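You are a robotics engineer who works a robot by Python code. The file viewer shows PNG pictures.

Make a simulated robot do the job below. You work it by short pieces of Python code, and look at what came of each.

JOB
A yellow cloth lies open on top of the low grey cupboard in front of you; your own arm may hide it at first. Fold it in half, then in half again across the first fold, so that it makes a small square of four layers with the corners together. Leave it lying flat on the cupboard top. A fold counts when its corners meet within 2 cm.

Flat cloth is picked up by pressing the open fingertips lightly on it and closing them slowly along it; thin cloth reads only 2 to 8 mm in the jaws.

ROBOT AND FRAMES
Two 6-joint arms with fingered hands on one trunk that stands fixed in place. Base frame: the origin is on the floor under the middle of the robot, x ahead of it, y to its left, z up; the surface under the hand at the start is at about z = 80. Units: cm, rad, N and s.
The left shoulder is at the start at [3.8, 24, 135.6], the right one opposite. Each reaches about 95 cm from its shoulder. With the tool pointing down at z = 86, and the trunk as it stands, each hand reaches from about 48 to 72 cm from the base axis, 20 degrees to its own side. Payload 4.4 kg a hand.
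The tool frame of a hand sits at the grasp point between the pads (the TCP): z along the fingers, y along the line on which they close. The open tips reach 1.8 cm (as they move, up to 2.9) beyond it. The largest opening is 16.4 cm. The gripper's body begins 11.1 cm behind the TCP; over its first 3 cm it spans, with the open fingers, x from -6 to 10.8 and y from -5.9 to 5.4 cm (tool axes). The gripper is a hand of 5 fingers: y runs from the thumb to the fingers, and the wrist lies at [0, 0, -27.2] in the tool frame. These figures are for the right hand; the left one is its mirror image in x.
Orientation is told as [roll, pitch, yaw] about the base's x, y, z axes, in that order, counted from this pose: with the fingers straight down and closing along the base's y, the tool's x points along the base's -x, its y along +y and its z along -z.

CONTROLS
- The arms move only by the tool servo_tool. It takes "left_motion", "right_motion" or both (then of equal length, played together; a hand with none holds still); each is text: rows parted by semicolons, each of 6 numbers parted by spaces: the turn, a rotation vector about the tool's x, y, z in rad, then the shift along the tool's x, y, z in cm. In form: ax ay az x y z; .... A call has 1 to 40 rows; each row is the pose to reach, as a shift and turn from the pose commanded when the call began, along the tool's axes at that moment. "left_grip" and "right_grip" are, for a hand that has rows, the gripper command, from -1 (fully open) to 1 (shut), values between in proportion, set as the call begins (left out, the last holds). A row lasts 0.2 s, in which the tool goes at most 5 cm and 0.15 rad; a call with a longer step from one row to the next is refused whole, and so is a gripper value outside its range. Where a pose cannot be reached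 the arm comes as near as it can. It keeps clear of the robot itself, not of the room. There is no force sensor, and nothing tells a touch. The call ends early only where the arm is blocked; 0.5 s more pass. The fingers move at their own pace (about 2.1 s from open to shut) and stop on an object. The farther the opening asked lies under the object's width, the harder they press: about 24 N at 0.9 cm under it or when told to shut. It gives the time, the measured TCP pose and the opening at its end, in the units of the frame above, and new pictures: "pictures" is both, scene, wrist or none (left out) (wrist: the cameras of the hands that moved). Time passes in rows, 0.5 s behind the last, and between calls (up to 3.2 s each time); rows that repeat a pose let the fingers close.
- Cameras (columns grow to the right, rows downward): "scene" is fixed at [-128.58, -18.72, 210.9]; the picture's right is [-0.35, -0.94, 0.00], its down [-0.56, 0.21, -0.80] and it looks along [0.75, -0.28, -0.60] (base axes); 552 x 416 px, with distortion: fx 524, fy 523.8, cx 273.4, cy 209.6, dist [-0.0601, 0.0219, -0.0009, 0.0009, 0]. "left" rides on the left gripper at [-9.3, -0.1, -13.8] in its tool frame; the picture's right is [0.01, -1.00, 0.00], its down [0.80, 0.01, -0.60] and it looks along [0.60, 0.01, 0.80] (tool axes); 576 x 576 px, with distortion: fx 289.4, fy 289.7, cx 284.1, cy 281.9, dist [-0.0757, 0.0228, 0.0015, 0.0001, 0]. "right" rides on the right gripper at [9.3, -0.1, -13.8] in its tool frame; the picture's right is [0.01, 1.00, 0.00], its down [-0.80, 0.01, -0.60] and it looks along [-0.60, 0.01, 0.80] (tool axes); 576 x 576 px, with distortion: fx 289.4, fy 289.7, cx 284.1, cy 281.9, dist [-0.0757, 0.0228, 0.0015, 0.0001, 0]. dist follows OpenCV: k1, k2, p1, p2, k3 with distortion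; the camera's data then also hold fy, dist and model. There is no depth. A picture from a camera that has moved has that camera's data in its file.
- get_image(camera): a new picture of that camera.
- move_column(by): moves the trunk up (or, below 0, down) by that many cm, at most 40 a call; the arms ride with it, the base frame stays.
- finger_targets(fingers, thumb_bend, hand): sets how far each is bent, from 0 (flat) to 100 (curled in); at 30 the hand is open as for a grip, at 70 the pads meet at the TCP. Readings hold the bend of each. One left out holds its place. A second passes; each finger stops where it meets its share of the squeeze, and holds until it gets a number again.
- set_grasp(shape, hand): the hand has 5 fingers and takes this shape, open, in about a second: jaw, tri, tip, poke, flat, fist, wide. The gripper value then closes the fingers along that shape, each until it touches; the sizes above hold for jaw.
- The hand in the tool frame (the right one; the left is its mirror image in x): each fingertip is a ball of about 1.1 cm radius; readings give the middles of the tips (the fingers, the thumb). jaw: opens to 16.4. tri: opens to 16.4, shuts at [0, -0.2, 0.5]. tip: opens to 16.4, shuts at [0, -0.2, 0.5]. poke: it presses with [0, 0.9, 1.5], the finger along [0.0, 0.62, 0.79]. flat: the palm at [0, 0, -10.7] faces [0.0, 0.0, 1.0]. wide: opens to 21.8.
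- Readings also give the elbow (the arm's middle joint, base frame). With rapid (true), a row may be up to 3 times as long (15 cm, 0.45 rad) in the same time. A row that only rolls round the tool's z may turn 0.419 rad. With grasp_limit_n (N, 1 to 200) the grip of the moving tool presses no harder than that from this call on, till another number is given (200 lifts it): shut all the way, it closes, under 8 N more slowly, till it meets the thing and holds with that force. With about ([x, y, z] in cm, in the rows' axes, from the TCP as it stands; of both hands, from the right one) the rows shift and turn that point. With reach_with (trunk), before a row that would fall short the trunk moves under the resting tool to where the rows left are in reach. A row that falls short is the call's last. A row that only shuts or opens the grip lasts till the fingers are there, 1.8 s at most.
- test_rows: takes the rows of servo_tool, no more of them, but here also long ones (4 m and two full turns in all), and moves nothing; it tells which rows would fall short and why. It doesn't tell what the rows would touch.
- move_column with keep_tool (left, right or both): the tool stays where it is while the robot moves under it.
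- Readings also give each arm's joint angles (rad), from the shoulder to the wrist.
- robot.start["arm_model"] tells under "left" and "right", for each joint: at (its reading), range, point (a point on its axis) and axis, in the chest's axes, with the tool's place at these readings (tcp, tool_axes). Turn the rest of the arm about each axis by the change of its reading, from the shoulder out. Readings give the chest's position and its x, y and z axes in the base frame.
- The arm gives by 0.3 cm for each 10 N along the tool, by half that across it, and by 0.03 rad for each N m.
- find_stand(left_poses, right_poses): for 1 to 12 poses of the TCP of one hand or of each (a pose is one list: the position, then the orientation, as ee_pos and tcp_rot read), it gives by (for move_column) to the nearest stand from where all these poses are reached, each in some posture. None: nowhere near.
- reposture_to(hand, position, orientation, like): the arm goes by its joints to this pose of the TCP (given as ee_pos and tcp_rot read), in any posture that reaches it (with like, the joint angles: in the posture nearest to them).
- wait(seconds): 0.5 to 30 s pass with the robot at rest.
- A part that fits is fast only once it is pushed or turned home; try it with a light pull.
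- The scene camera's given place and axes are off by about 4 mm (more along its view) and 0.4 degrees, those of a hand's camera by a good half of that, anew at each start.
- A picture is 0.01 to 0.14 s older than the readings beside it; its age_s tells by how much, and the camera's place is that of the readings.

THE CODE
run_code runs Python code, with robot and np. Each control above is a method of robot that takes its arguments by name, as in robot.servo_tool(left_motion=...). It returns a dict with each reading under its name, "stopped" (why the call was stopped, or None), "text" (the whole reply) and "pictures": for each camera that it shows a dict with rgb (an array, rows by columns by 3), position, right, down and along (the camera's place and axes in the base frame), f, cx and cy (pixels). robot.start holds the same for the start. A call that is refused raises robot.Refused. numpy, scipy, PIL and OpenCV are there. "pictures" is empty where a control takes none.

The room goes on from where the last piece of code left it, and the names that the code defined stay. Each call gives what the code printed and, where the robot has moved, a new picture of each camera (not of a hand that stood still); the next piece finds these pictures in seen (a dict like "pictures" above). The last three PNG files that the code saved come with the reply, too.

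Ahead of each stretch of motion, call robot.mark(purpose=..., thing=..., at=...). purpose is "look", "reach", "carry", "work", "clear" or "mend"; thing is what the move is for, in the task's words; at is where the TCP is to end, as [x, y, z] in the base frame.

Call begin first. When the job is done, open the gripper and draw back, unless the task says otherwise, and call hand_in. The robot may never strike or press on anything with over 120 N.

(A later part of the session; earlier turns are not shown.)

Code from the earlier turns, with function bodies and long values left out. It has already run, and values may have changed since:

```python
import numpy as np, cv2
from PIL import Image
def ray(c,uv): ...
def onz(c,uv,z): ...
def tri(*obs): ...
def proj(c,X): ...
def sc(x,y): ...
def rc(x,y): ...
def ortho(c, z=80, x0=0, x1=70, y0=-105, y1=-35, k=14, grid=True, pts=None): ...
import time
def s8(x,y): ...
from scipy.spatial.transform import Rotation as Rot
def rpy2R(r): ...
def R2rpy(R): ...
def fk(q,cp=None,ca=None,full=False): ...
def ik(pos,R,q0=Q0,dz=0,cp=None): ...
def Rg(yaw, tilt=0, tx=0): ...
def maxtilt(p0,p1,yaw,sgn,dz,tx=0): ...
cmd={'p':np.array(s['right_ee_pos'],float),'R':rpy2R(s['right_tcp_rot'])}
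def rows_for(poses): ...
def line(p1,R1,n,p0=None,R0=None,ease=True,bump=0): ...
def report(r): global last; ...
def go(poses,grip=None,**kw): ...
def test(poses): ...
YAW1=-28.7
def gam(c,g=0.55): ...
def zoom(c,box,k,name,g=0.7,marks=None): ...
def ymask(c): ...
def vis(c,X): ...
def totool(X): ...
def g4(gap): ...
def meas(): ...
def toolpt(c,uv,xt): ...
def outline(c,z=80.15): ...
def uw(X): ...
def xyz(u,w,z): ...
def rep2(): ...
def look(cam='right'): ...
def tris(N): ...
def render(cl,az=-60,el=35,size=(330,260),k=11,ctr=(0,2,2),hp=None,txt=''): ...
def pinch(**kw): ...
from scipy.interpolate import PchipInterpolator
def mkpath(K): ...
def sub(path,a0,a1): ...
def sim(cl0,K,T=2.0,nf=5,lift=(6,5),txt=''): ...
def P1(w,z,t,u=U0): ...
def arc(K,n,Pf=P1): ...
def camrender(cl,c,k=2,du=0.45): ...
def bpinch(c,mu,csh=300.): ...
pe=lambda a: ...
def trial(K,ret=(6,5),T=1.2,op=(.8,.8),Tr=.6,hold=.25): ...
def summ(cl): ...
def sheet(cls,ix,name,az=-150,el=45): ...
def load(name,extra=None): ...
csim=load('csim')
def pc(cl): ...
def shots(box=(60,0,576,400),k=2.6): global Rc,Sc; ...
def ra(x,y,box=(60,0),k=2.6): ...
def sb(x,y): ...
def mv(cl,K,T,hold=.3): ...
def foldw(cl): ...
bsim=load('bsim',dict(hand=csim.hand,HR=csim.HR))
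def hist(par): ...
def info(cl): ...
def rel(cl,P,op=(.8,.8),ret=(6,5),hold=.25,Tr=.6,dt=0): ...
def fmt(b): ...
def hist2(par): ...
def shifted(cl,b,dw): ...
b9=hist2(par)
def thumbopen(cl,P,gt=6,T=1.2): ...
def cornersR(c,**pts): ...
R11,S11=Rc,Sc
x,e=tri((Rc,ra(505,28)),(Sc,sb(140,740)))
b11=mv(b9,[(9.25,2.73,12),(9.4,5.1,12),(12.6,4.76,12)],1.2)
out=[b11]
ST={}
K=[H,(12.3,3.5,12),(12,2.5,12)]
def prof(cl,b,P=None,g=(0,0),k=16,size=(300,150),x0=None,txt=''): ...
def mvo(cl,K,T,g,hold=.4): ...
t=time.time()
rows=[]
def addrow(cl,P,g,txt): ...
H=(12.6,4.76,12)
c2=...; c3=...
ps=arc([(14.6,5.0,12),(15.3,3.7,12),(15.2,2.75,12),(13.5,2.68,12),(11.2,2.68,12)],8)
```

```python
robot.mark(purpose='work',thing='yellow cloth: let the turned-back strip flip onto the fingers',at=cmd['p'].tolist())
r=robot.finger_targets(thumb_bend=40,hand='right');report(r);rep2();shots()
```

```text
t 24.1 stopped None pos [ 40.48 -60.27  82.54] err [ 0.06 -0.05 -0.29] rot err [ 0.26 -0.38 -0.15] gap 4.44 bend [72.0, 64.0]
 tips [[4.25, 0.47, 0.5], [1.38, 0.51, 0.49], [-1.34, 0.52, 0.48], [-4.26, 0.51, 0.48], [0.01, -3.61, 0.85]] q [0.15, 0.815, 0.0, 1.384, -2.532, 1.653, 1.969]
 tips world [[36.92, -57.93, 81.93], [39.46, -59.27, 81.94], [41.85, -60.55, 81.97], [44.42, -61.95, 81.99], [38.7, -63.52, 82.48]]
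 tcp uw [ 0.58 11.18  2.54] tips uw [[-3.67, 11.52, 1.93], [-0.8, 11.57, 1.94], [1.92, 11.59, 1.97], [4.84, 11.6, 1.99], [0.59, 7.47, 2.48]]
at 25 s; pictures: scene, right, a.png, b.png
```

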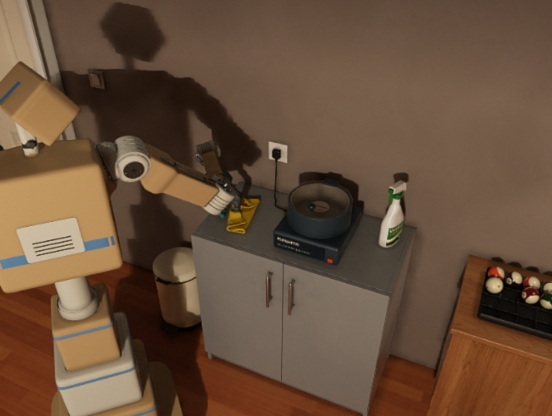

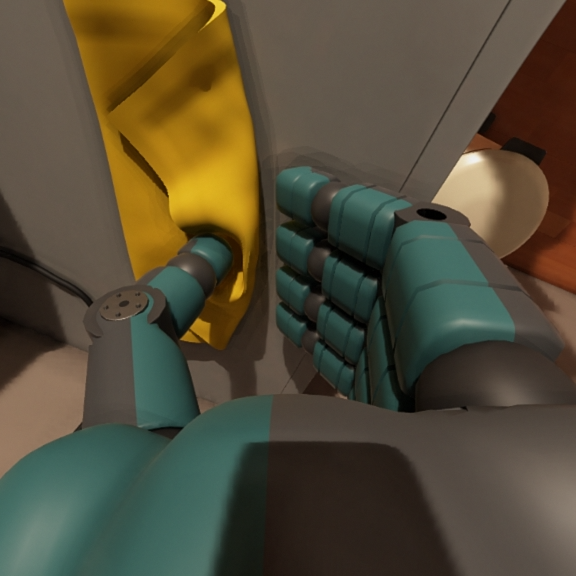

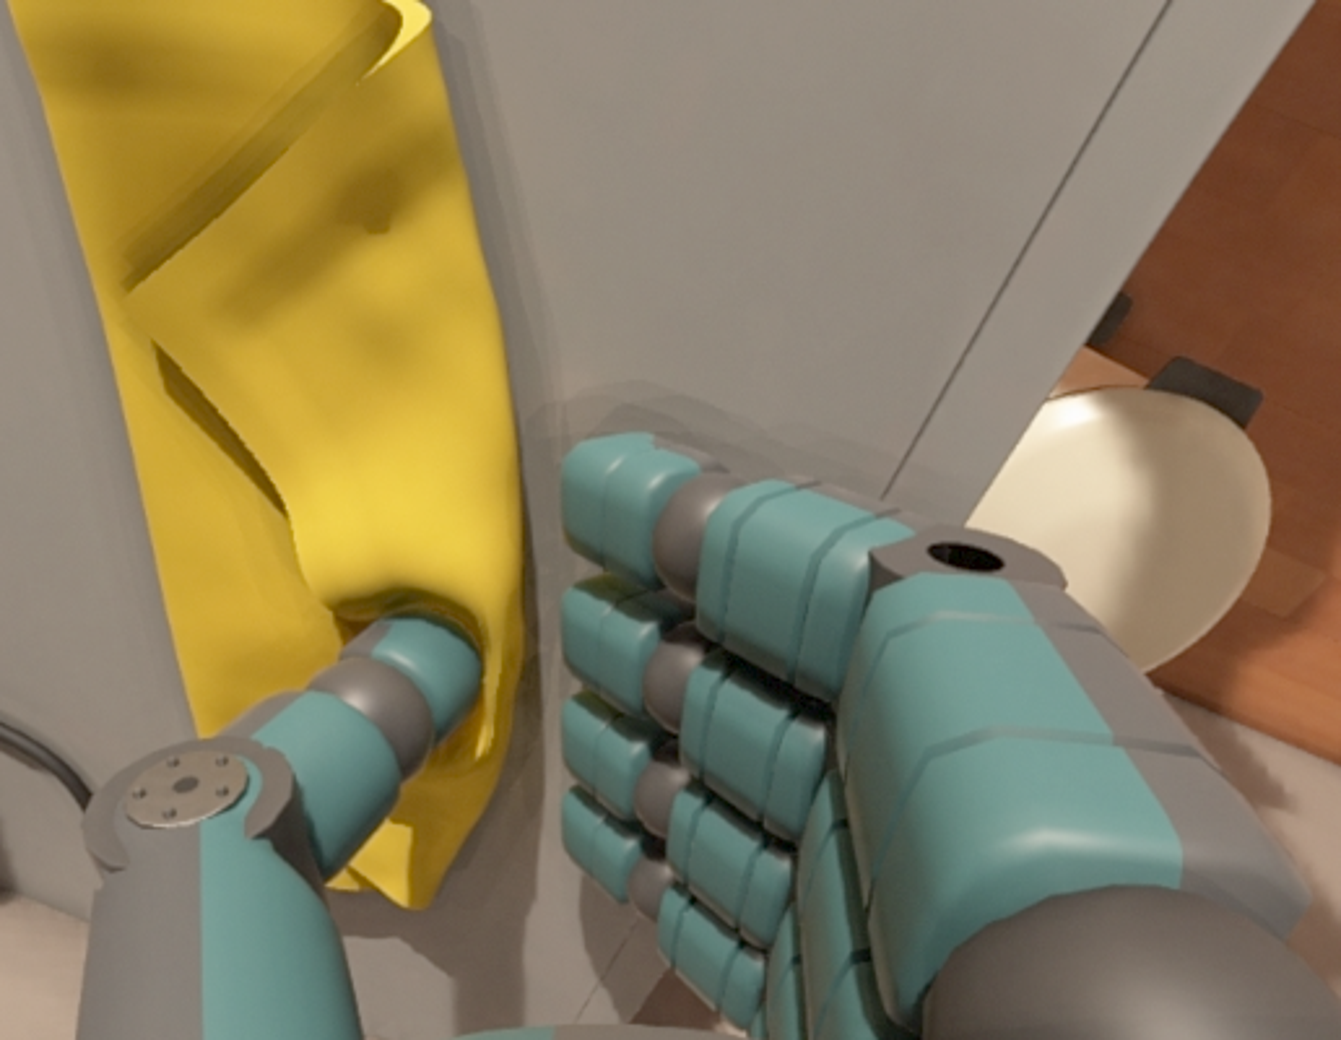

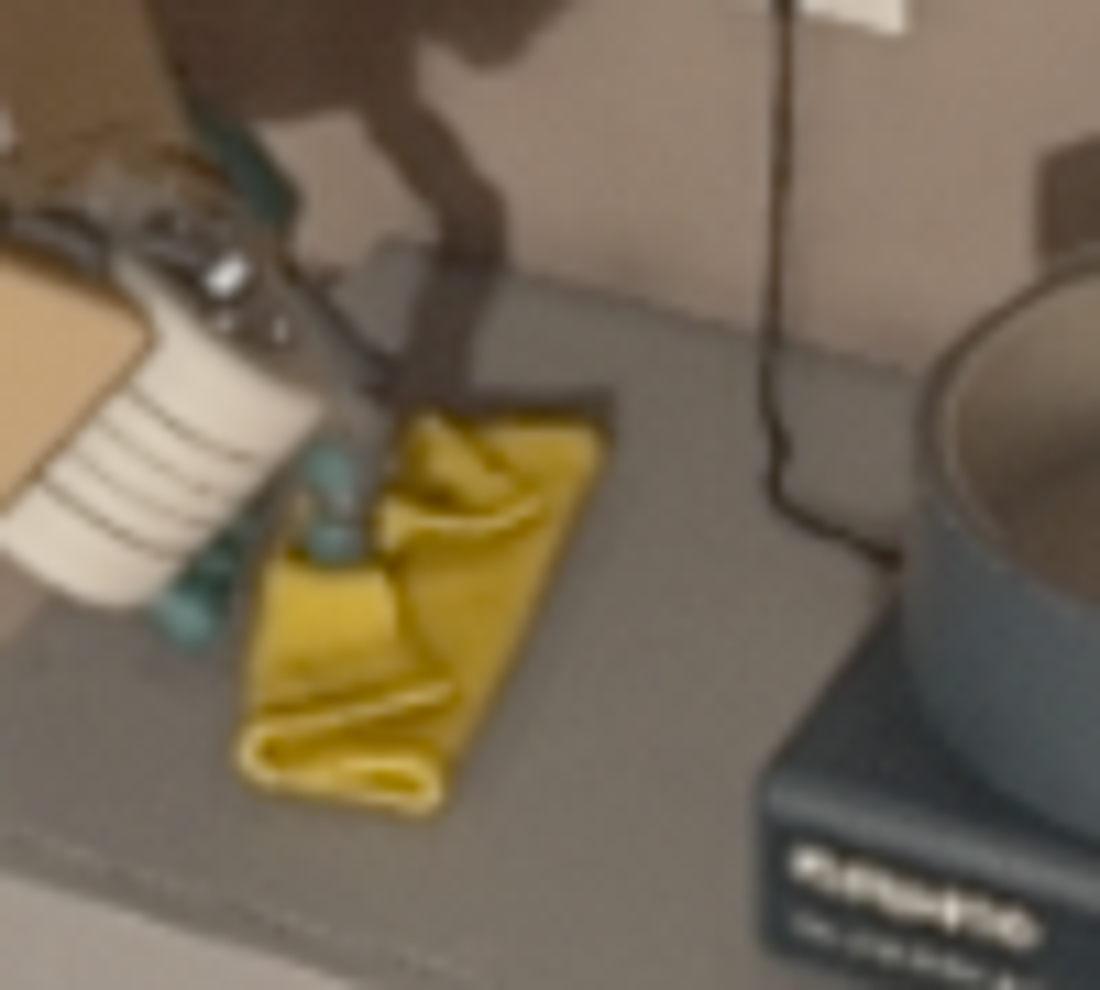

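```python
print(last['text'])
r=robot.wait(seconds=0.5);report(r);rep2();shots((100,120,400,400),4.2)
```

```text
clock: 24.1
left_ee_pos: [65.35, 24.11, 97.67]
left_tcp_rot: [0.003, 0.003, -0.001]
left_finger_gap: 16.38
left_shape: jaw
left_bend: [30.0, 30.0]
left_fingertips: [[-4.3, 9.18, 0.61], [-1.34, 9.39, 0.63], [1.46, 9.25, 0.63], [4.26, 9.32, 0.59], [-0.11, -9.66, 0.21]]
left_joint angles: [0.904, 0.251, 0.0, 1.066, 0.288, -1.936, 1.717]
left_elbow: [33.15, 27.93, 116.46]
right_ee_pos: [40.48, -60.27, 82.54]
right_tcp_rot: [-0.214, -0.006, -0.497]
right_finger_gap: 4.44
right_shape: fingers
right_bend: [72.0, 64.0]
right_fingertips: [[4.25, 0.47, 0.5], [1.38, 0.51, 0.49], [-1.34, 0.52, 0.48], [-4.26, 0.51, 0.48], [0.01, -3.61, 0.85]]
right_joint angles: [0.15, 0.815, 0.0, 1.384, -2.532, 1.653, 1.969]
right_elbow: [9.94, -49.6, 111.38]
trunk travel left (down, up): [-60.0, 14.2]
chest position: [0.95, -0.31, 134.77]
chest axes: [[0.9999, 0.0, -0.0108], [0.0, 1.0, 0.0022], [0.0108, -0.0022, 0.9999]]
t 25.1 stopped None pos [ 40.47 -60.27  82.54] err [ 0.05 -0.05 -0.29] rot err [ 0.26 -0.38 -0.15] gap 5.7 bend [72.0, 40.0]
 tips [[4.25, 0.47, 0.5], [1.38, 0.51, 0.49], [-1.34, 0.52, 0.48], [-4.26, 0.51, 0.48], [-0.01, -5.28, 0.87]] q [0.15, 0.815, 0.0, 1.384, -2.532, 1.653, 1.969]
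 tips world [[36.91, -57.93, 81.93], [39.45, -59.27, 81.94], [41.84, -60.55, 81.97], [44.41, -61.95, 81.99], [37.93, -64.97, 82.81]]
 tcp uw [ 0.57 11.18  2.54] tips uw [[-3.68, 11.51, 1.93], [-0.81, 11.57, 1.94], [1.91, 11.59, 1.97], [4.83, 11.59, 1.99], [0.6, 5.83, 2.81]]
at 25 s; pictures: scene, right, a.png, b.png
```

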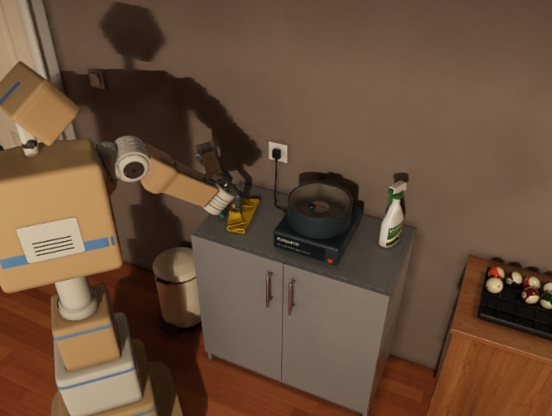

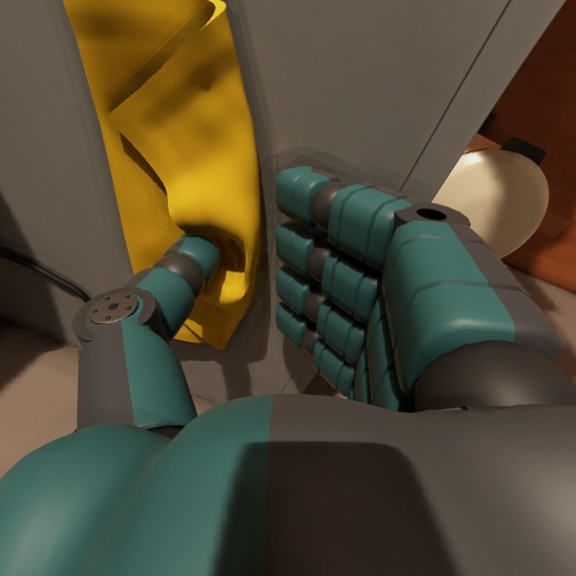

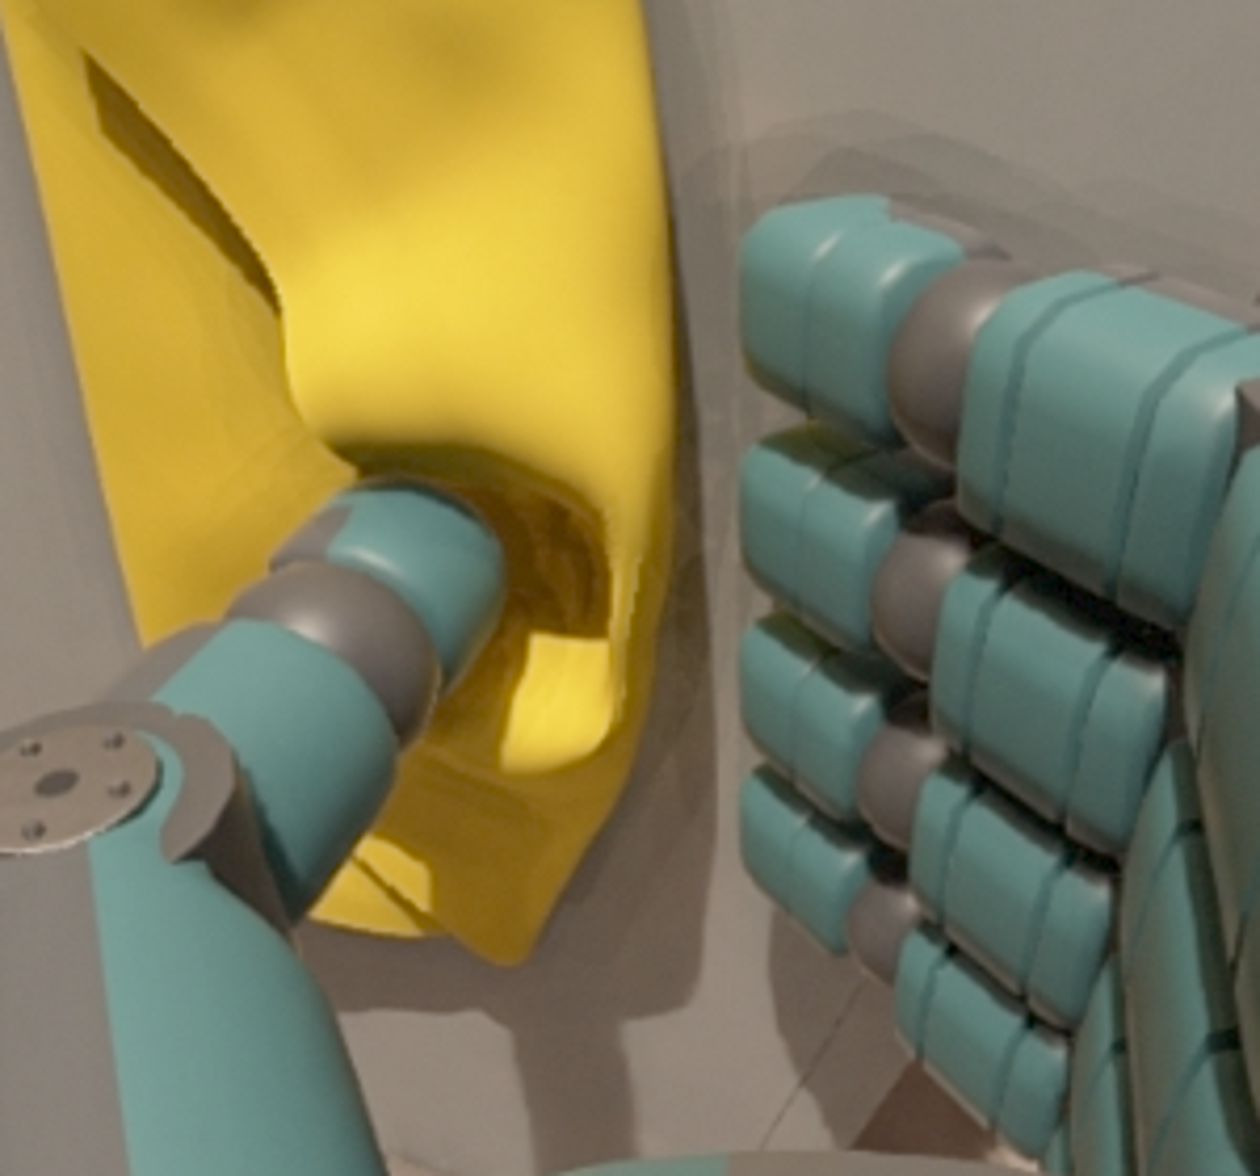

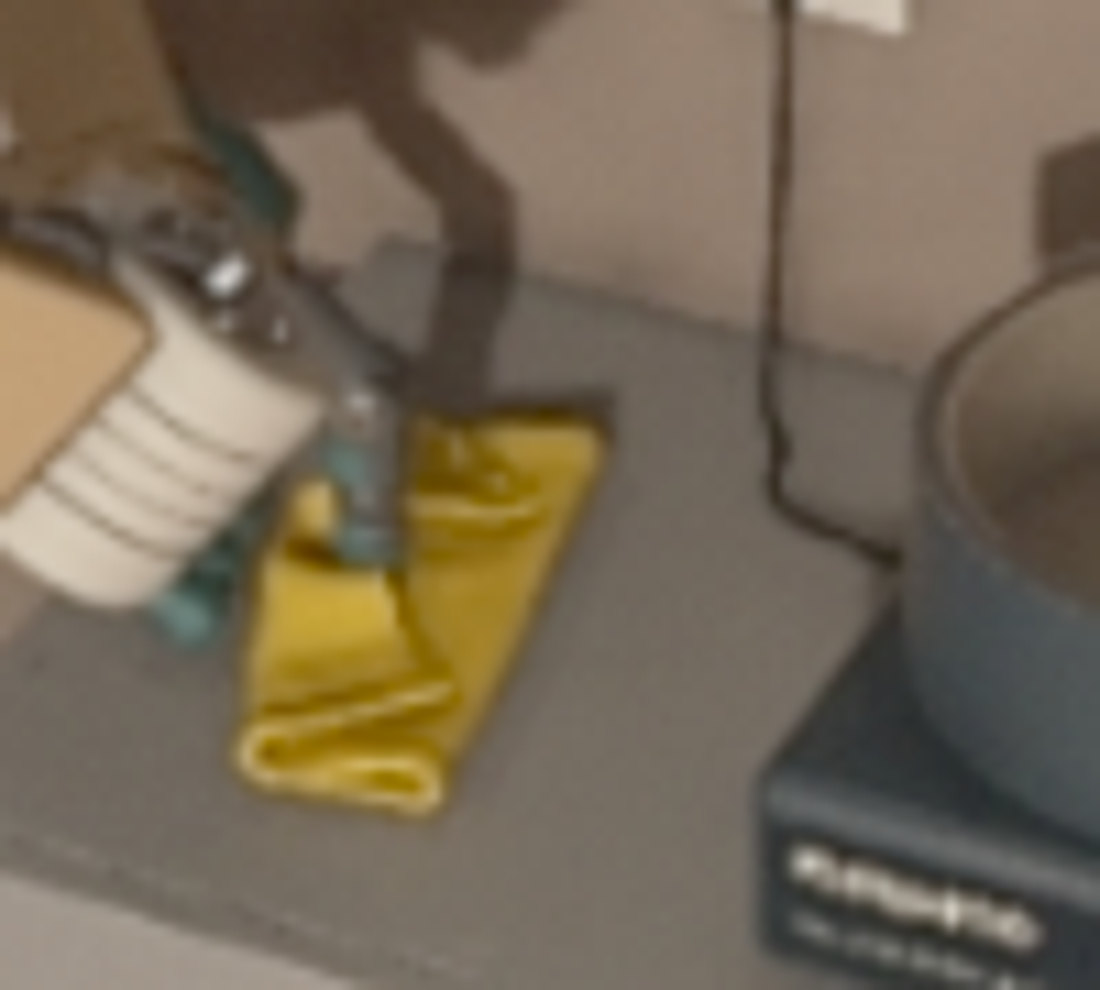

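```python
r=robot.finger_targets(thumb_bend=30,hand='right');report(r);rep2()
```

```text
t 26.3 stopped None pos [ 40.47 -60.27  82.54] err [ 0.05 -0.05 -0.29] rot err [ 0.26 -0.38 -0.15] gap 6.59 bend [72.0, 38.0]
 tips [[4.25, 0.47, 0.5], [1.38, 0.51, 0.49], [-1.34, 0.52, 0.48], [-4.26, 0.51, 0.48], [-0.01, -6.42, 0.83]] q [0.15, 0.815, 0.0, 1.384, -2.532, 1.653, 1.969]
 tips world [[36.91, -57.93, 81.93], [39.45, -59.27, 81.94], [41.84, -60.55, 81.97], [44.41, -61.95, 81.99], [37.4, -65.94, 83.09]]
 tcp uw [ 0.57 11.18  2.54] tips uw [[-3.68, 11.51, 1.93], [-0.81, 11.57, 1.94], [1.91, 11.59, 1.97], [4.83, 11.59, 1.99], [0.6, 4.73, 3.09]]
at 26 s; pictures: scene, right
```

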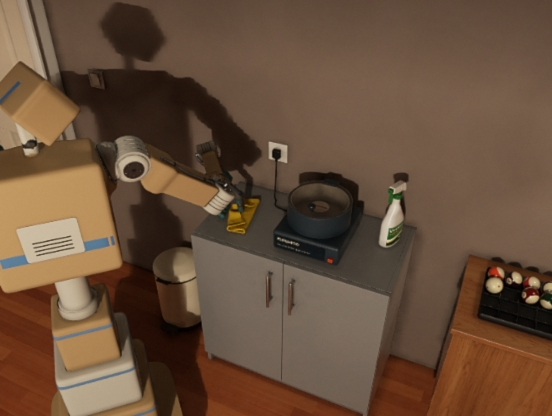

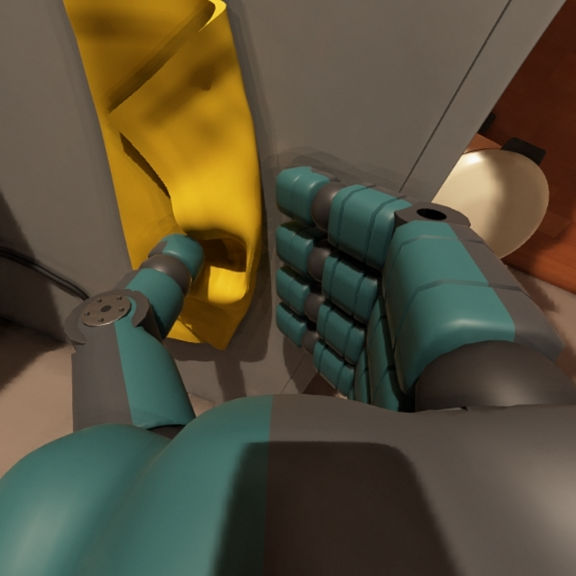

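```python
shots((30,0,350,400),3.4)
```

```text
at 26 s; pictures: a.png, b.png
```

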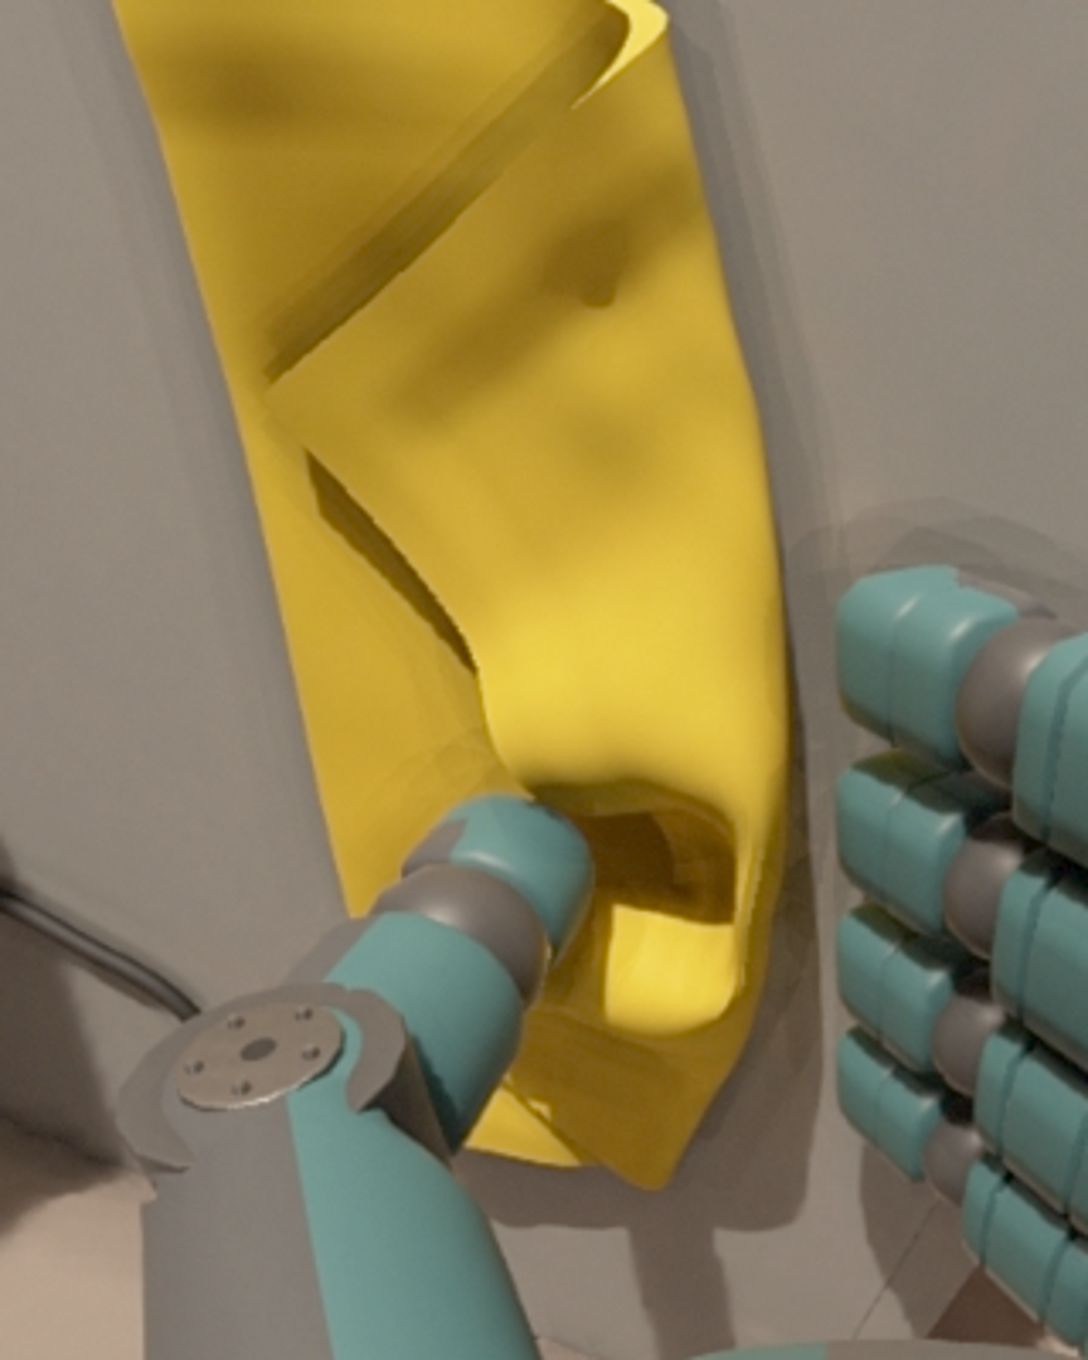

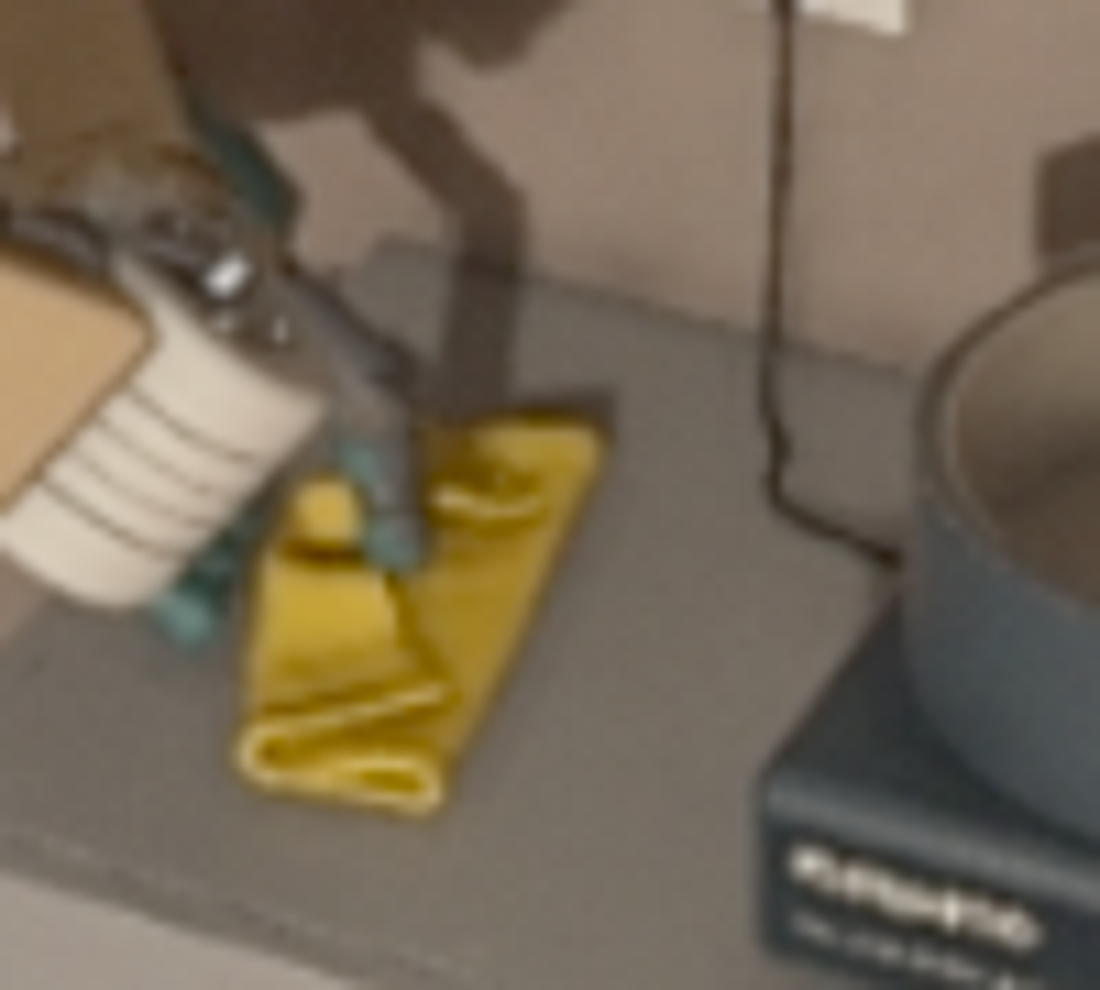

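```python
R13,S13=Rc,Sc
def ra2(x,y): return ra(x,y,(30,0),3.4)
for n,a,b in (('D',(262,392),(452,690)),('rim',(485,715),(385,575)),('rim2',(420,580),(398,630)),('loop2 near',(667,20),(240,760)),('crease',(745,900),(283,535)),('far lobe',(670,1030),(325,482)),('loop2 far',(655,1190),(430,415))):
    x,e=tri((R13,ra2(*a)),(S13,sb(*b)));print(n,uw(x),e)
for n,b,z in (('C',(542,500),1.4),('fold far',(607,440),1.),('fold near',(440,790),1.)): print(n,uw(onz(S13,sb(*b),80+z)))
# stereo of the two hand-camera views in which the strip had the same shape
print(uw(R13['position']),uw(R11['position']))
Ss=[look('scene')['pictures']['scene']['rgb'].astype(float) for _ in range(6)];Sa=dict(S13,rgb=np.mean(Ss,0).astype(np.uint8))
im=Image.fromarray(gam(Sa,.7)).crop((218,190,268,240)).resize((1100,1100),Image.LANCZOS)
from PIL import ImageFilter
im.filter(ImageFilter.UnsharpMask(22,120,0)).save('a.png')
Image.fromarray(ortho(R13,z=81.5,x0=20,x1=55,y0=-80,y1=-50,k=30)).save('b.png')
```

```text
D [-6.97  1.07  1.66] [0.23, 0.23]
rim [-2.33  4.49  2.87] [0.38, 0.38]
rim2 [-4.4   3.53  2.18] [0.2, 0.2]
loop2 near [-11.19   7.99   1.12] [0.12, 0.12]
crease [0.66 8.8  2.36] [0.06, 0.06]
far lobe [2.99 7.58 3.35] [0.03, 0.03]
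loop2 far [11.19  5.24  0.84] [0.02, 0.02]
C [ 5.6  -0.18  1.4 ]
fold far [10.35 -1.88  1.  ]
fold near [-11.6    0.51   1.  ]
[-9.01 13.81 15.96] [-8.95 17.22 18.22]
at 26 s; pictures: a.png, b.png
```

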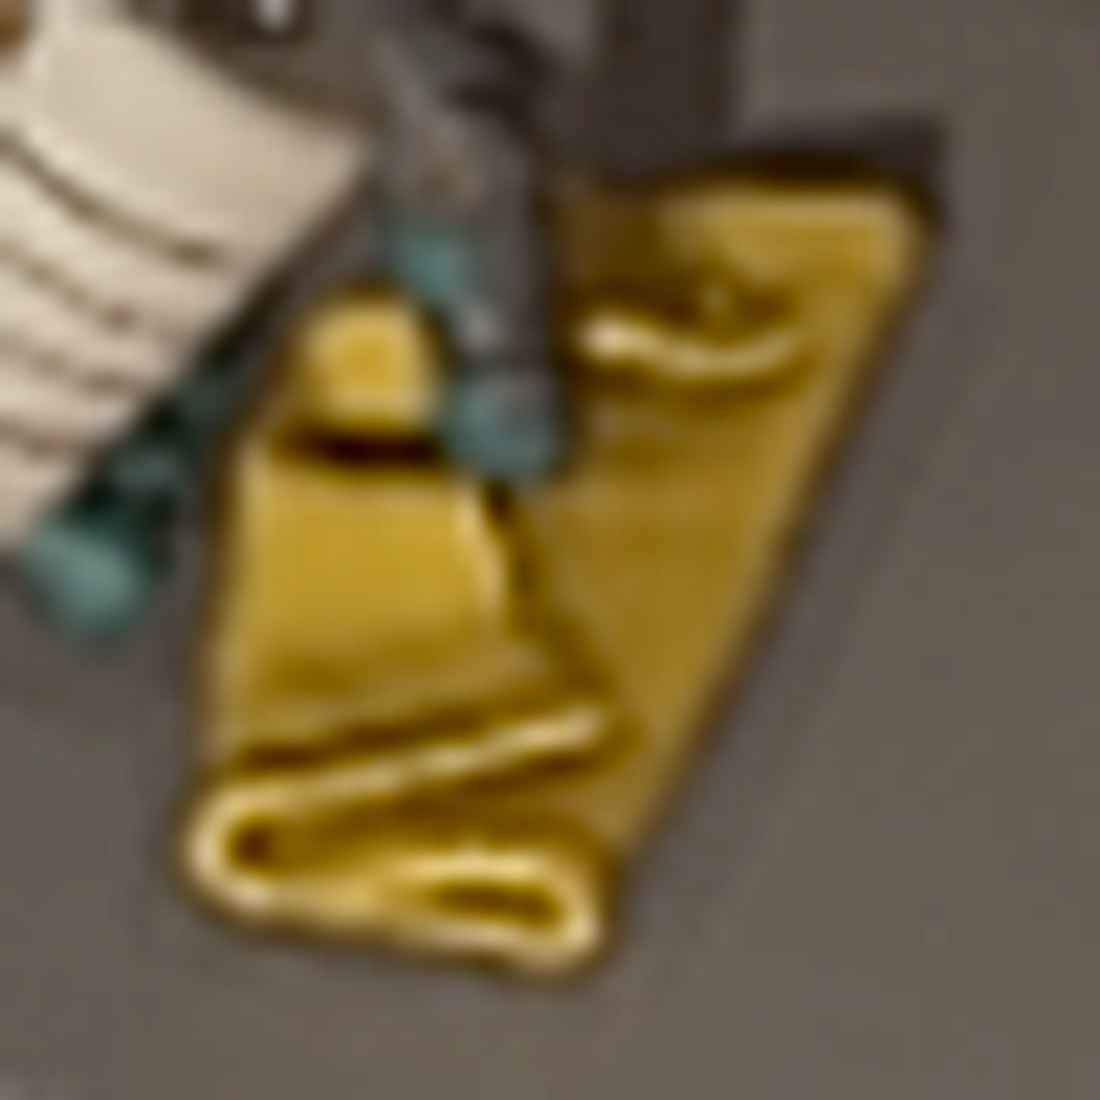

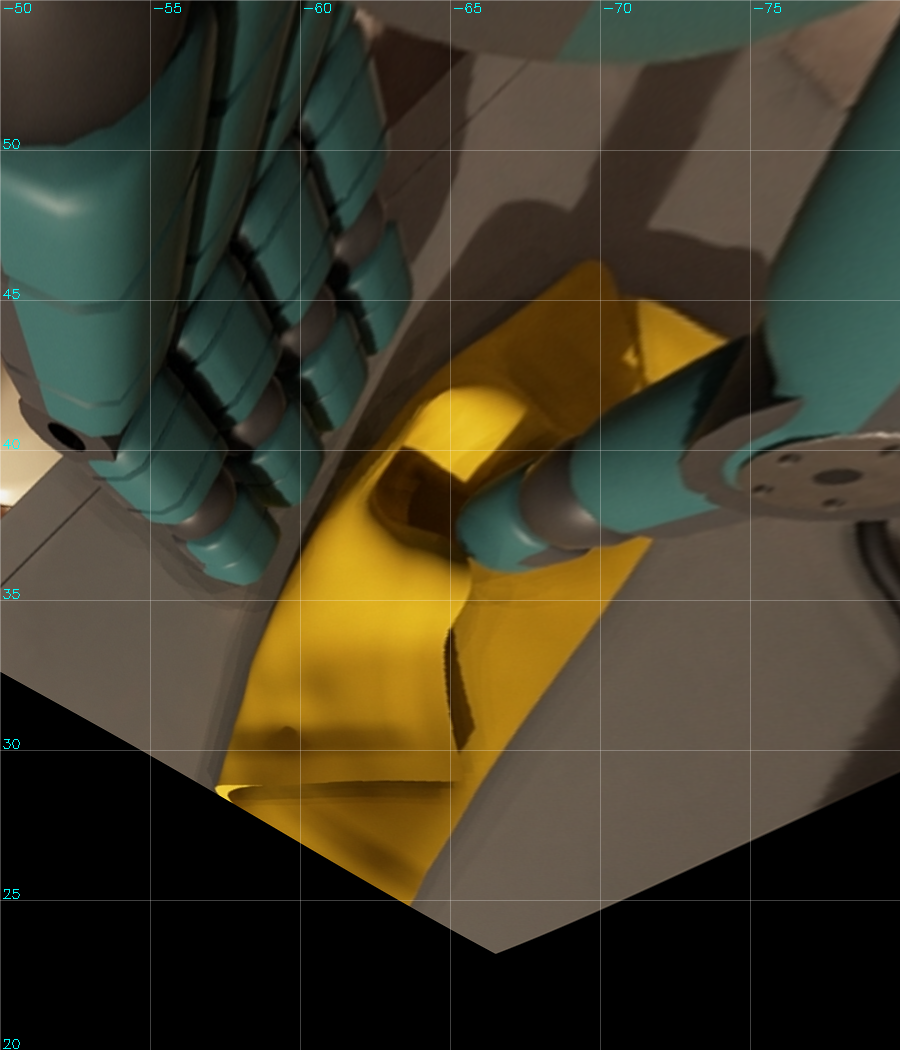

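```python
src=open('bsim.py').read()
src=src.replace("w*=np.minimum(1+r2*(.67+r2*(.3+2*r2)),F(3.5))[:,None]","w*=np.minimum(1+s.nl*r2*(.67+r2*(.3+2*r2)),F(3.5))[:,None]").replace("'k','mcc')","'k','mcc','nl')").replace("s.mcc=s.mu.copy();","s.mcc=s.mu.copy();s.nl=np.ones_like(s.mu);")
open('bsim.py','w').write(src);bsim=load('bsim',dict(hand=csim.hand,HR=csim.HR))
def bpinch2(par):
    par=np.array(par);cl=bsim.BC(*par[:,:3].T,N=27,dt=3.6e-4);cl.mcc=par[:,3].astype(np.float32);cl.nl=par[:,4].astype(np.float32);N=27;i=13
    col=[(-8.9,0),(-8.2,.4),(-7.85,1.1),(-7.75,1.9),(-7.6,2.7),(-7.5,1.88),(-7.45,1.05),(-7.1,.3),(-6.35,0)]
    tg={(i,j):(0,*p) for j,p in enumerate(col)}
    for d in (-5,-2,2,5): tg[(i+d,8)]=(d*cl.h*.98,-6.35,0)
    for d in (-1,1): tg[(i+d,5)]=(d*cl.h*.98,-7.6,1.8);tg[(i+d,6)]=(d*cl.h*.98,-7.55,1.0)
    idx=np.array([a*N+b for a,b in tg]);X1=np.array(list(tg.values()));X0=cl.x0[idx].copy()
    n=int(.45/cl.dt)
    for k in range(n+400):
        a=min(1,k/n);X=X0+(X1-X0)*a;X[:,2]=X1[:,2]*np.sqrt(a*(2-a))
        cl.step(pins=(idx,X[:,:,None]))
    cl.attach([i*N+2,i*N+3,i*N+5,i*N+6,(i-1)*N+6,(i+1)*N+6],np.tile([0,-7.6,1.9],(cl.B,1)),np.tile(csim.HR(0),(cl.B,1,1)));return cl
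t=time.time()
par=[(2.0,.35,110,1.5,0),(1.8,.35,110,1.5,.2),(2.2,.35,90,1.5,0),(1.8,.35,100,1.5,1)]
b=bpinch2(par)
b=mv(b,[(-7.6,1.9,0),(-6.9,5,4),(-4,7.4,12)],.8,.1);print('1',fmt(b))
b=mv(b,[(-4,7.4,12),(-1,4.7,12),(3.7,2.7,12)],1.0,.1);print('2',fmt(b))
b=mv(b,[(3.7,2.7,12),(4.4,4.9,12),(8.3,4.35,12),(9.25,2.73,12)],1.2,.1);print('5',fmt(b))
b=mv(b,[(9.25,2.73,12),(9.4,5.1,12),(12.6,4.76,12),(13.3,3.5,12),(13.3,2.4,12)],1.4,.1);print('7',fmt(b));bpre=b
b13=thumbopen(b,(13.3,2.4,12),gt=5,T=.7);print('open',fmt(b13))
sheet([bpre,b13],range(4),'a.png',el=55);print(time.time()-t)
```

```text
1 [A8.9 D(-4.5,-10.8,0.0) C(4.5,-10.8)] [A8.9 D(-4.3,-10.7,0.0) C(4.3,-10.6)] [A9.0 D(-4.8,-10.9,0.0) C(4.8,-10.9)] [A9.0 D(-4.5,-10.6,0.0) C(4.4,-10.6)]
2 [A9.0 D(-2.8,-6.5,0.0) C(3.0,-6.5)] [A9.0 D(-3.0,-6.2,0.0) C(2.9,-6.2)] [A9.0 D(-2.7,-6.8,0.0) C(2.7,-6.7)] [A9.0 D(-3.2,-6.2,0.0) C(3.9,-6.1)]
5 [A9.0 D(-3.8,-0.7,0.0) C(3.8,-0.7)] [A9.0 D(-3.2,-0.9,0.0) C(2.6,-1.0)] [A9.0 D(-3.4,-0.9,0.0) C(3.9,-0.8)] [A9.0 D(-3.2,-0.8,0.0) C(4.2,-0.6)]
7 [A9.6 D(-5.5,3.7,1.6) C(5.5,3.7)] [A9.6 D(-4.0,3.3,1.3) C(3.5,3.1)] [A9.1 D(-5.3,3.4,1.7) C(5.9,3.7)] [A9.1 D(-4.2,3.4,1.7) C(5.3,3.8)]
open [A9.7 D(-9.6,17.5,0.7) C(9.6,17.4)] [A9.6 D(-5.2,3.6,1.3) C(4.7,3.3)] [A9.4 D(-11.7,16.1,0.0) C(7.9,16.8)] [A9.2 D(-5.3,3.8,1.7) C(6.5,4.4)]
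77.41928791999817
at 26 s; pictures: a.png
```

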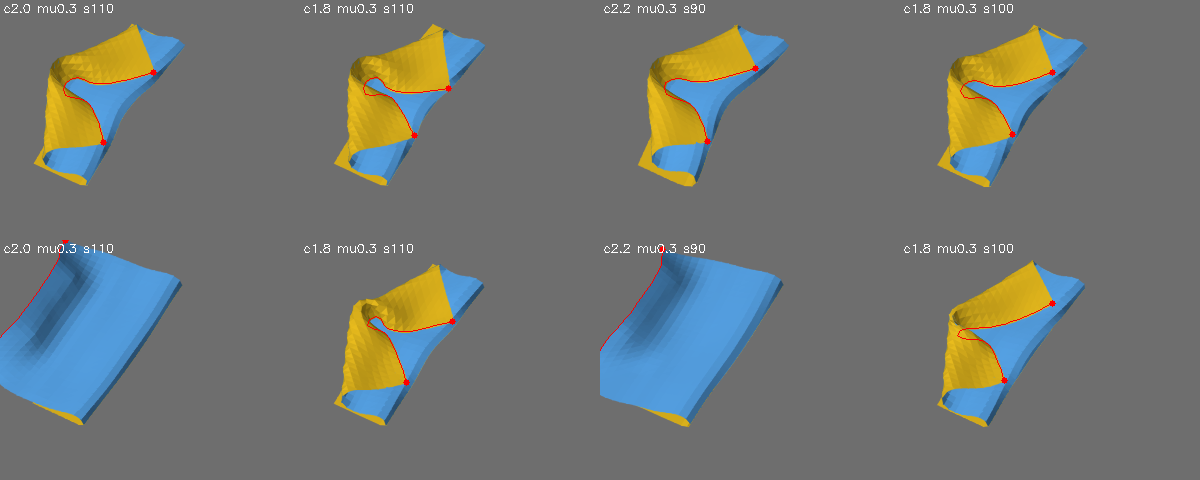

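```python
t=time.time()
lk=b13.take([1,1,1]);lk.c[:]=[1.8,1.9,1.8];lk.kb=(981*lk.c**3/lk.h**4).astype(np.float32);lk.nl[:]=[.2,0,0];lk.mcc[:]=[1.5,1.5,2.]
def kp(K):
    K=np.array(K,float);f=PchipInterpolator(np.linspace(0,1,len(K)),K)
    def g(a):
        u,w,z,tl,yw,gf,gt=f(a);return np.array([u,w,z]),Rot.from_euler('z',yw,degrees=True).as_matrix()@csim.HR(tl),gf,gt
    return g
def act(cl,K,T,hold=.3,spheres=True):
    cl=cl.take(range(cl.B));g=kp(K);bsim.run(cl,[g]*cl.B,T,spheres);bsim.run(cl,[lambda a:g(1)]*cl.B,hold,spheres);return cl
P0=(0,13.3,2.4,12,0,0,5)
lk=act(lk,[P0,(0,14.5,2.6,12,0,0,6)],.3,.4);print(fmt(lk))
N=lk.N;X=lk.x[:,:,0].reshape(N,N,3);print('edge',X[:14,0].round(1).tolist());print('mid',X[13,:12].round(1).tolist())
out=[lk]
# a: scoop at the near lobe and close
a1=act(lk,[(0,14.5,2.6,12,0,0,6),(-2.6,14.5,3.,8,0,0,7),(-2.6,14.0,2.3,3,0,0,7)],.5,.05)
a2=act(a1,[(-2.6,14,2.3,3,0,0,7),(-2.6,14,2.3,3,0,0,0.2)],1.2);print('scoop',fmt(a2));out.append(a2)
a3=act(a2,[(-2.6,14,2.3,3,0,0,.2),(-2.6,15,2.5,6,0,0,3),(-2.6,18,6,12,0,1,5)],.8,.5);print('off',fmt(a3));out.append(a3)
# b: thumb half under the rim, then up and forward
b1=act(a1,[(-2.6,14,2.3,3,0,0,7),(-2.6,15.5,2.2,3,0,0,6),(-2.6,17,4,3,0,0,6),(-2.6,21,6,3,0,0,6)],1.2,.5);print('lift',fmt(b1));out.append(b1)
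def sheet(cls,ix,name,az=-150,el=45,ctr=(0,9,1)):
    Image.fromarray(np.vstack([np.hstack([render(cl.one(b),az=az,el=el,size=(420,300),k=14,ctr=ctr,txt='c%.1f'%(cl.c[b])) for b in ix]) for cl in cls])).save(name)
sheet(out,range(3),'a.png');print(time.time()-t)
```

```text
[A9.6 D(-7.0,5.6,1.1) C(5.9,4.9)] [A9.6 D(-6.1,4.6,0.8) C(5.4,4.2)] [A9.6 D(-5.5,4.0,0.6) C(5.0,3.6)]
edge [[-7.0, 5.599999904632568, 1.100000023841858], [-6.300000190734863, 6.0, 0.8999999761581421], [-5.599999904632568, 6.5, 0.699999988079071], [-4.900000095367432, 7.0, 0.6000000238418579], [-4.300000190734863, 7.400000095367432, 0.5], [-3.5999999046325684, 7.900000095367432, 0.5], [-3.0, 8.5, 0.5], [-2.299999952316284, 9.0, 0.5], [-1.7000000476837158, 9.600000381469727, 0.5], [-1.2000000476837158, 10.199999809265137, 0.5], [-0.6000000238418579, 10.800000190734863, 0.4000000059604645], [-0.20000000298023224, 11.5, 0.30000001192092896], [0.30000001192092896, 12.199999809265137, 0.20000000298023224], [1.0, 12.699999809265137, 0.20000000298023224]]
mid [[1.0, 12.699999809265137, 0.20000000298023224], [0.699999988079071, 13.199999809265137, 0.8999999761581421], [0.5, 13.600000381469727, 1.5], [0.20000000298023224, 14.100000381469727, 2.0999999046325684], [0.0, 14.399999618530273, 1.2999999523162842], [-0.0, 14.100000381469727, 0.5], [-0.0, 13.399999618530273, 0.10000000149011612], [0.0, 12.5, 0.0], [0.0, 11.699999809265137, 0.0], [0.0, 10.899999618530273, 0.10000000149011612], [0.0, 10.0, 0.20000000298023224], [0.0, 9.199999809265137, 0.30000001192092896]]
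scoop [A9.6 D(-10.0,16.5,2.2) C(9.8,18.0)] [A9.7 D(-9.7,16.8,3.3) C(10.4,18.0)] [A9.6 D(-6.5,5.9,0.5) C(5.9,4.8)]
off [A9.6 D(-11.1,17.2,0.0) C(10.6,17.8)] [A9.7 D(-10.7,18.1,-0.0) C(11.0,18.0)] [A9.6 D(-7.2,6.7,0.5) C(6.7,5.9)]
lift [A9.6 D(-11.0,17.6,0.0) C(10.6,18.0)] [A9.9 D(-10.6,18.2,-0.0) C(11.1,18.0)] [A9.6 D(-6.4,5.6,0.5) C(6.0,4.8)]
73.97034859657288
at 26 s; pictures: a.png
```

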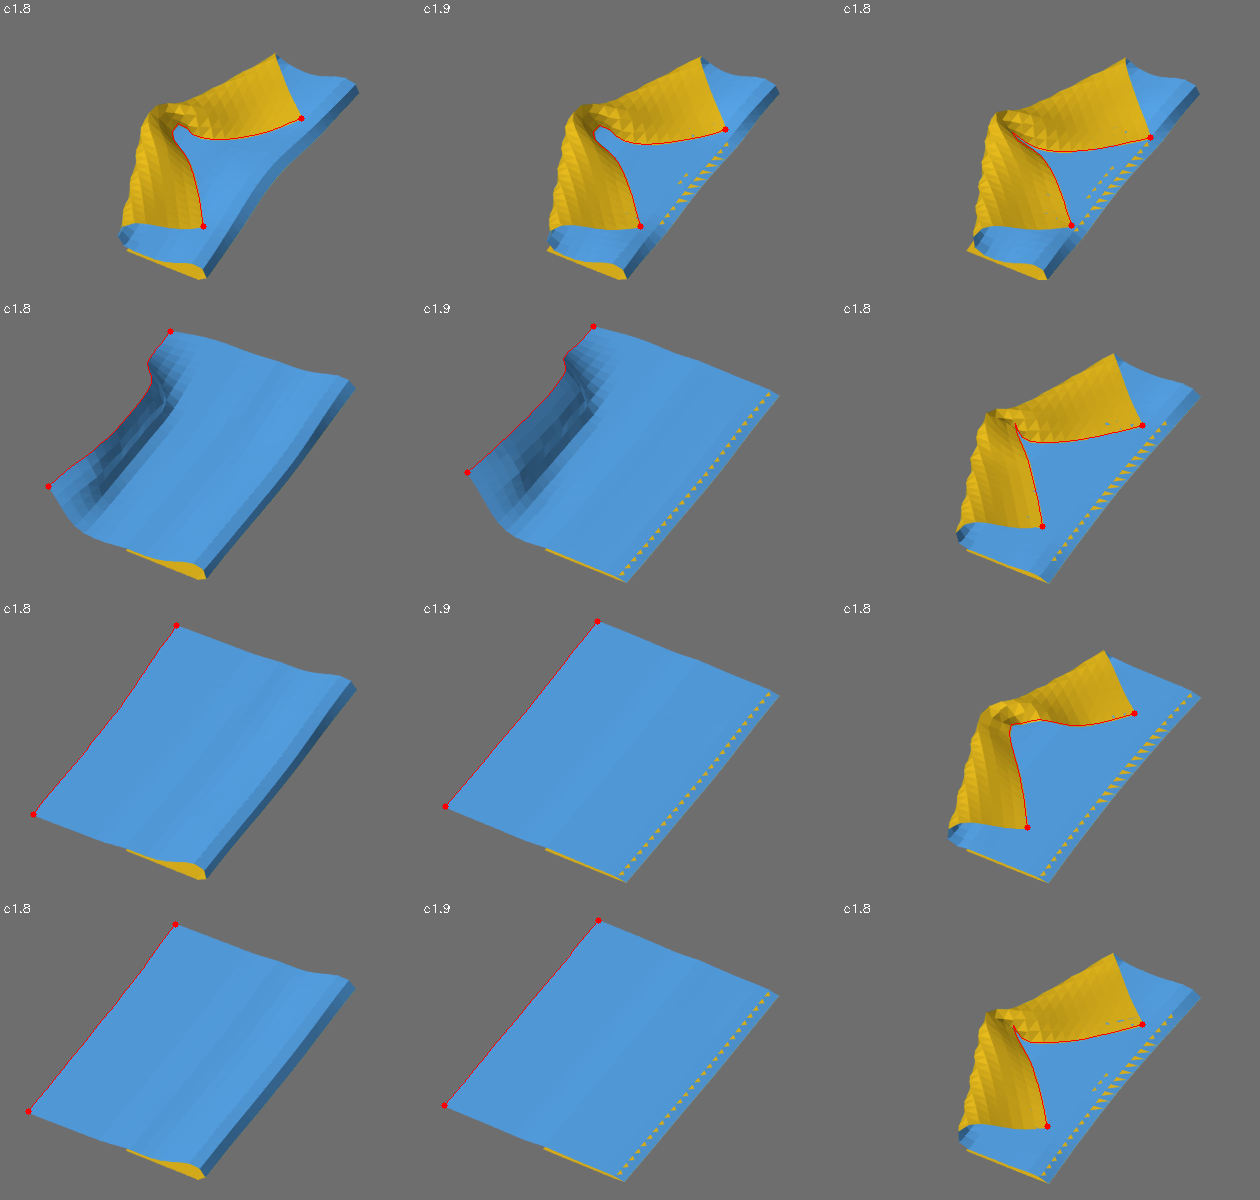

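```python
def PG(u,w,z,t=0,yaw=YAW1,tx=0): return (xyz(u,w,z),Rg(yaw,-t,tx))
def curve(K,n):
    K=np.array(K,float);d=np.r_[0,np.cumsum(np.linalg.norm(np.diff(K[:,:3],axis=0),axis=1)+1e-3+.1*np.abs(np.diff(K[:,3:],axis=0)).sum(1))];f=PchipInterpolator(d/d[-1],K)
    out=[]
    for i in range(1,n+1):
        a=i/n;a=.5*a+.5*(3*a*a-2*a**3);out.append(PG(*f(a)))
    return out
print(uw(cmd['p']))
ps=curve([(.45,11.2,2.83,12,YAW1),(0,10.9,4.6,8,-30),(-2.3,9.2,5.0,0,-34)],6)
robot.mark(purpose='mend',thing='yellow cloth: turned-back strip',at=ps[-1][0].tolist())
r=go(ps,grip=g4(12));rep2()
```

```text
[ 0.5  11.2   2.83]
t 28.7 stopped None pos [ 36.89 -60.71  84.72] err [-0.11 -0.08 -0.28] rot err [ 0.4  -0.29 -0.25] gap 11.86 bend [41.0, 41.0]
 tips [[4.3, 7.16, 0.65], [1.42, 7.09, 0.62], [-1.47, 7.16, 0.54], [-4.28, 7.05, 0.68], [-0.02, -7.35, 0.27]] q [-0.035, 1.035, 0.0, 1.48, -2.112, 1.48, 2.073]
 tips world [[37.29, -52.37, 84.0], [39.65, -54.03, 84.04], [42.09, -55.58, 84.14], [44.37, -57.23, 84.01], [32.82, -66.83, 84.5]]
 tcp uw [-2.36  9.07  4.72] tips uw [[-6.01, 16.58, 4.0], [-3.14, 16.26, 4.04], [-0.26, 16.07, 4.14], [2.53, 15.71, 4.01], [-2.98, 1.75, 4.5]]
at 29 s; pictures: scene, right
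```

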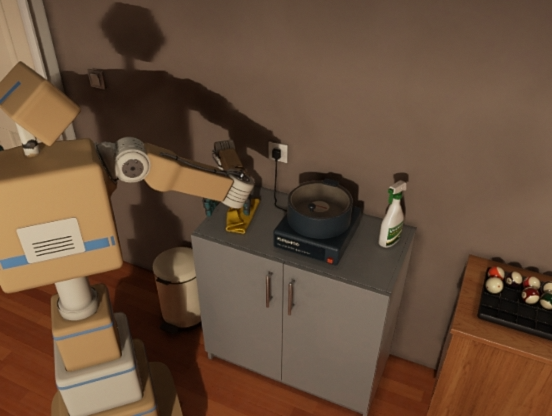

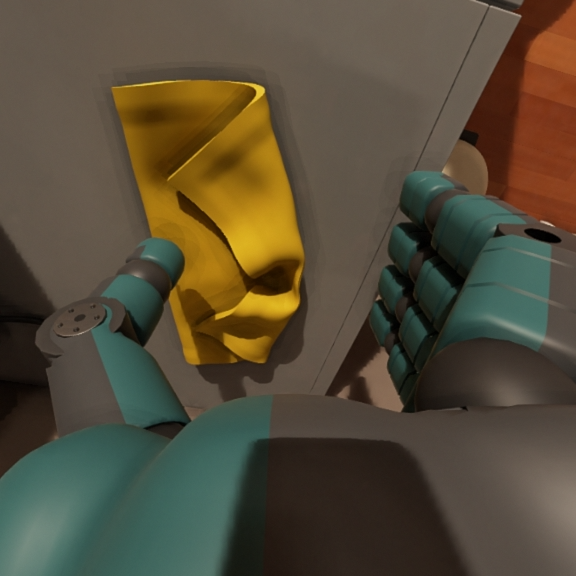

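```python
shots((100,0,420,400),3.4)
```

```text
at 29 s; pictures: a.png, b.png
```

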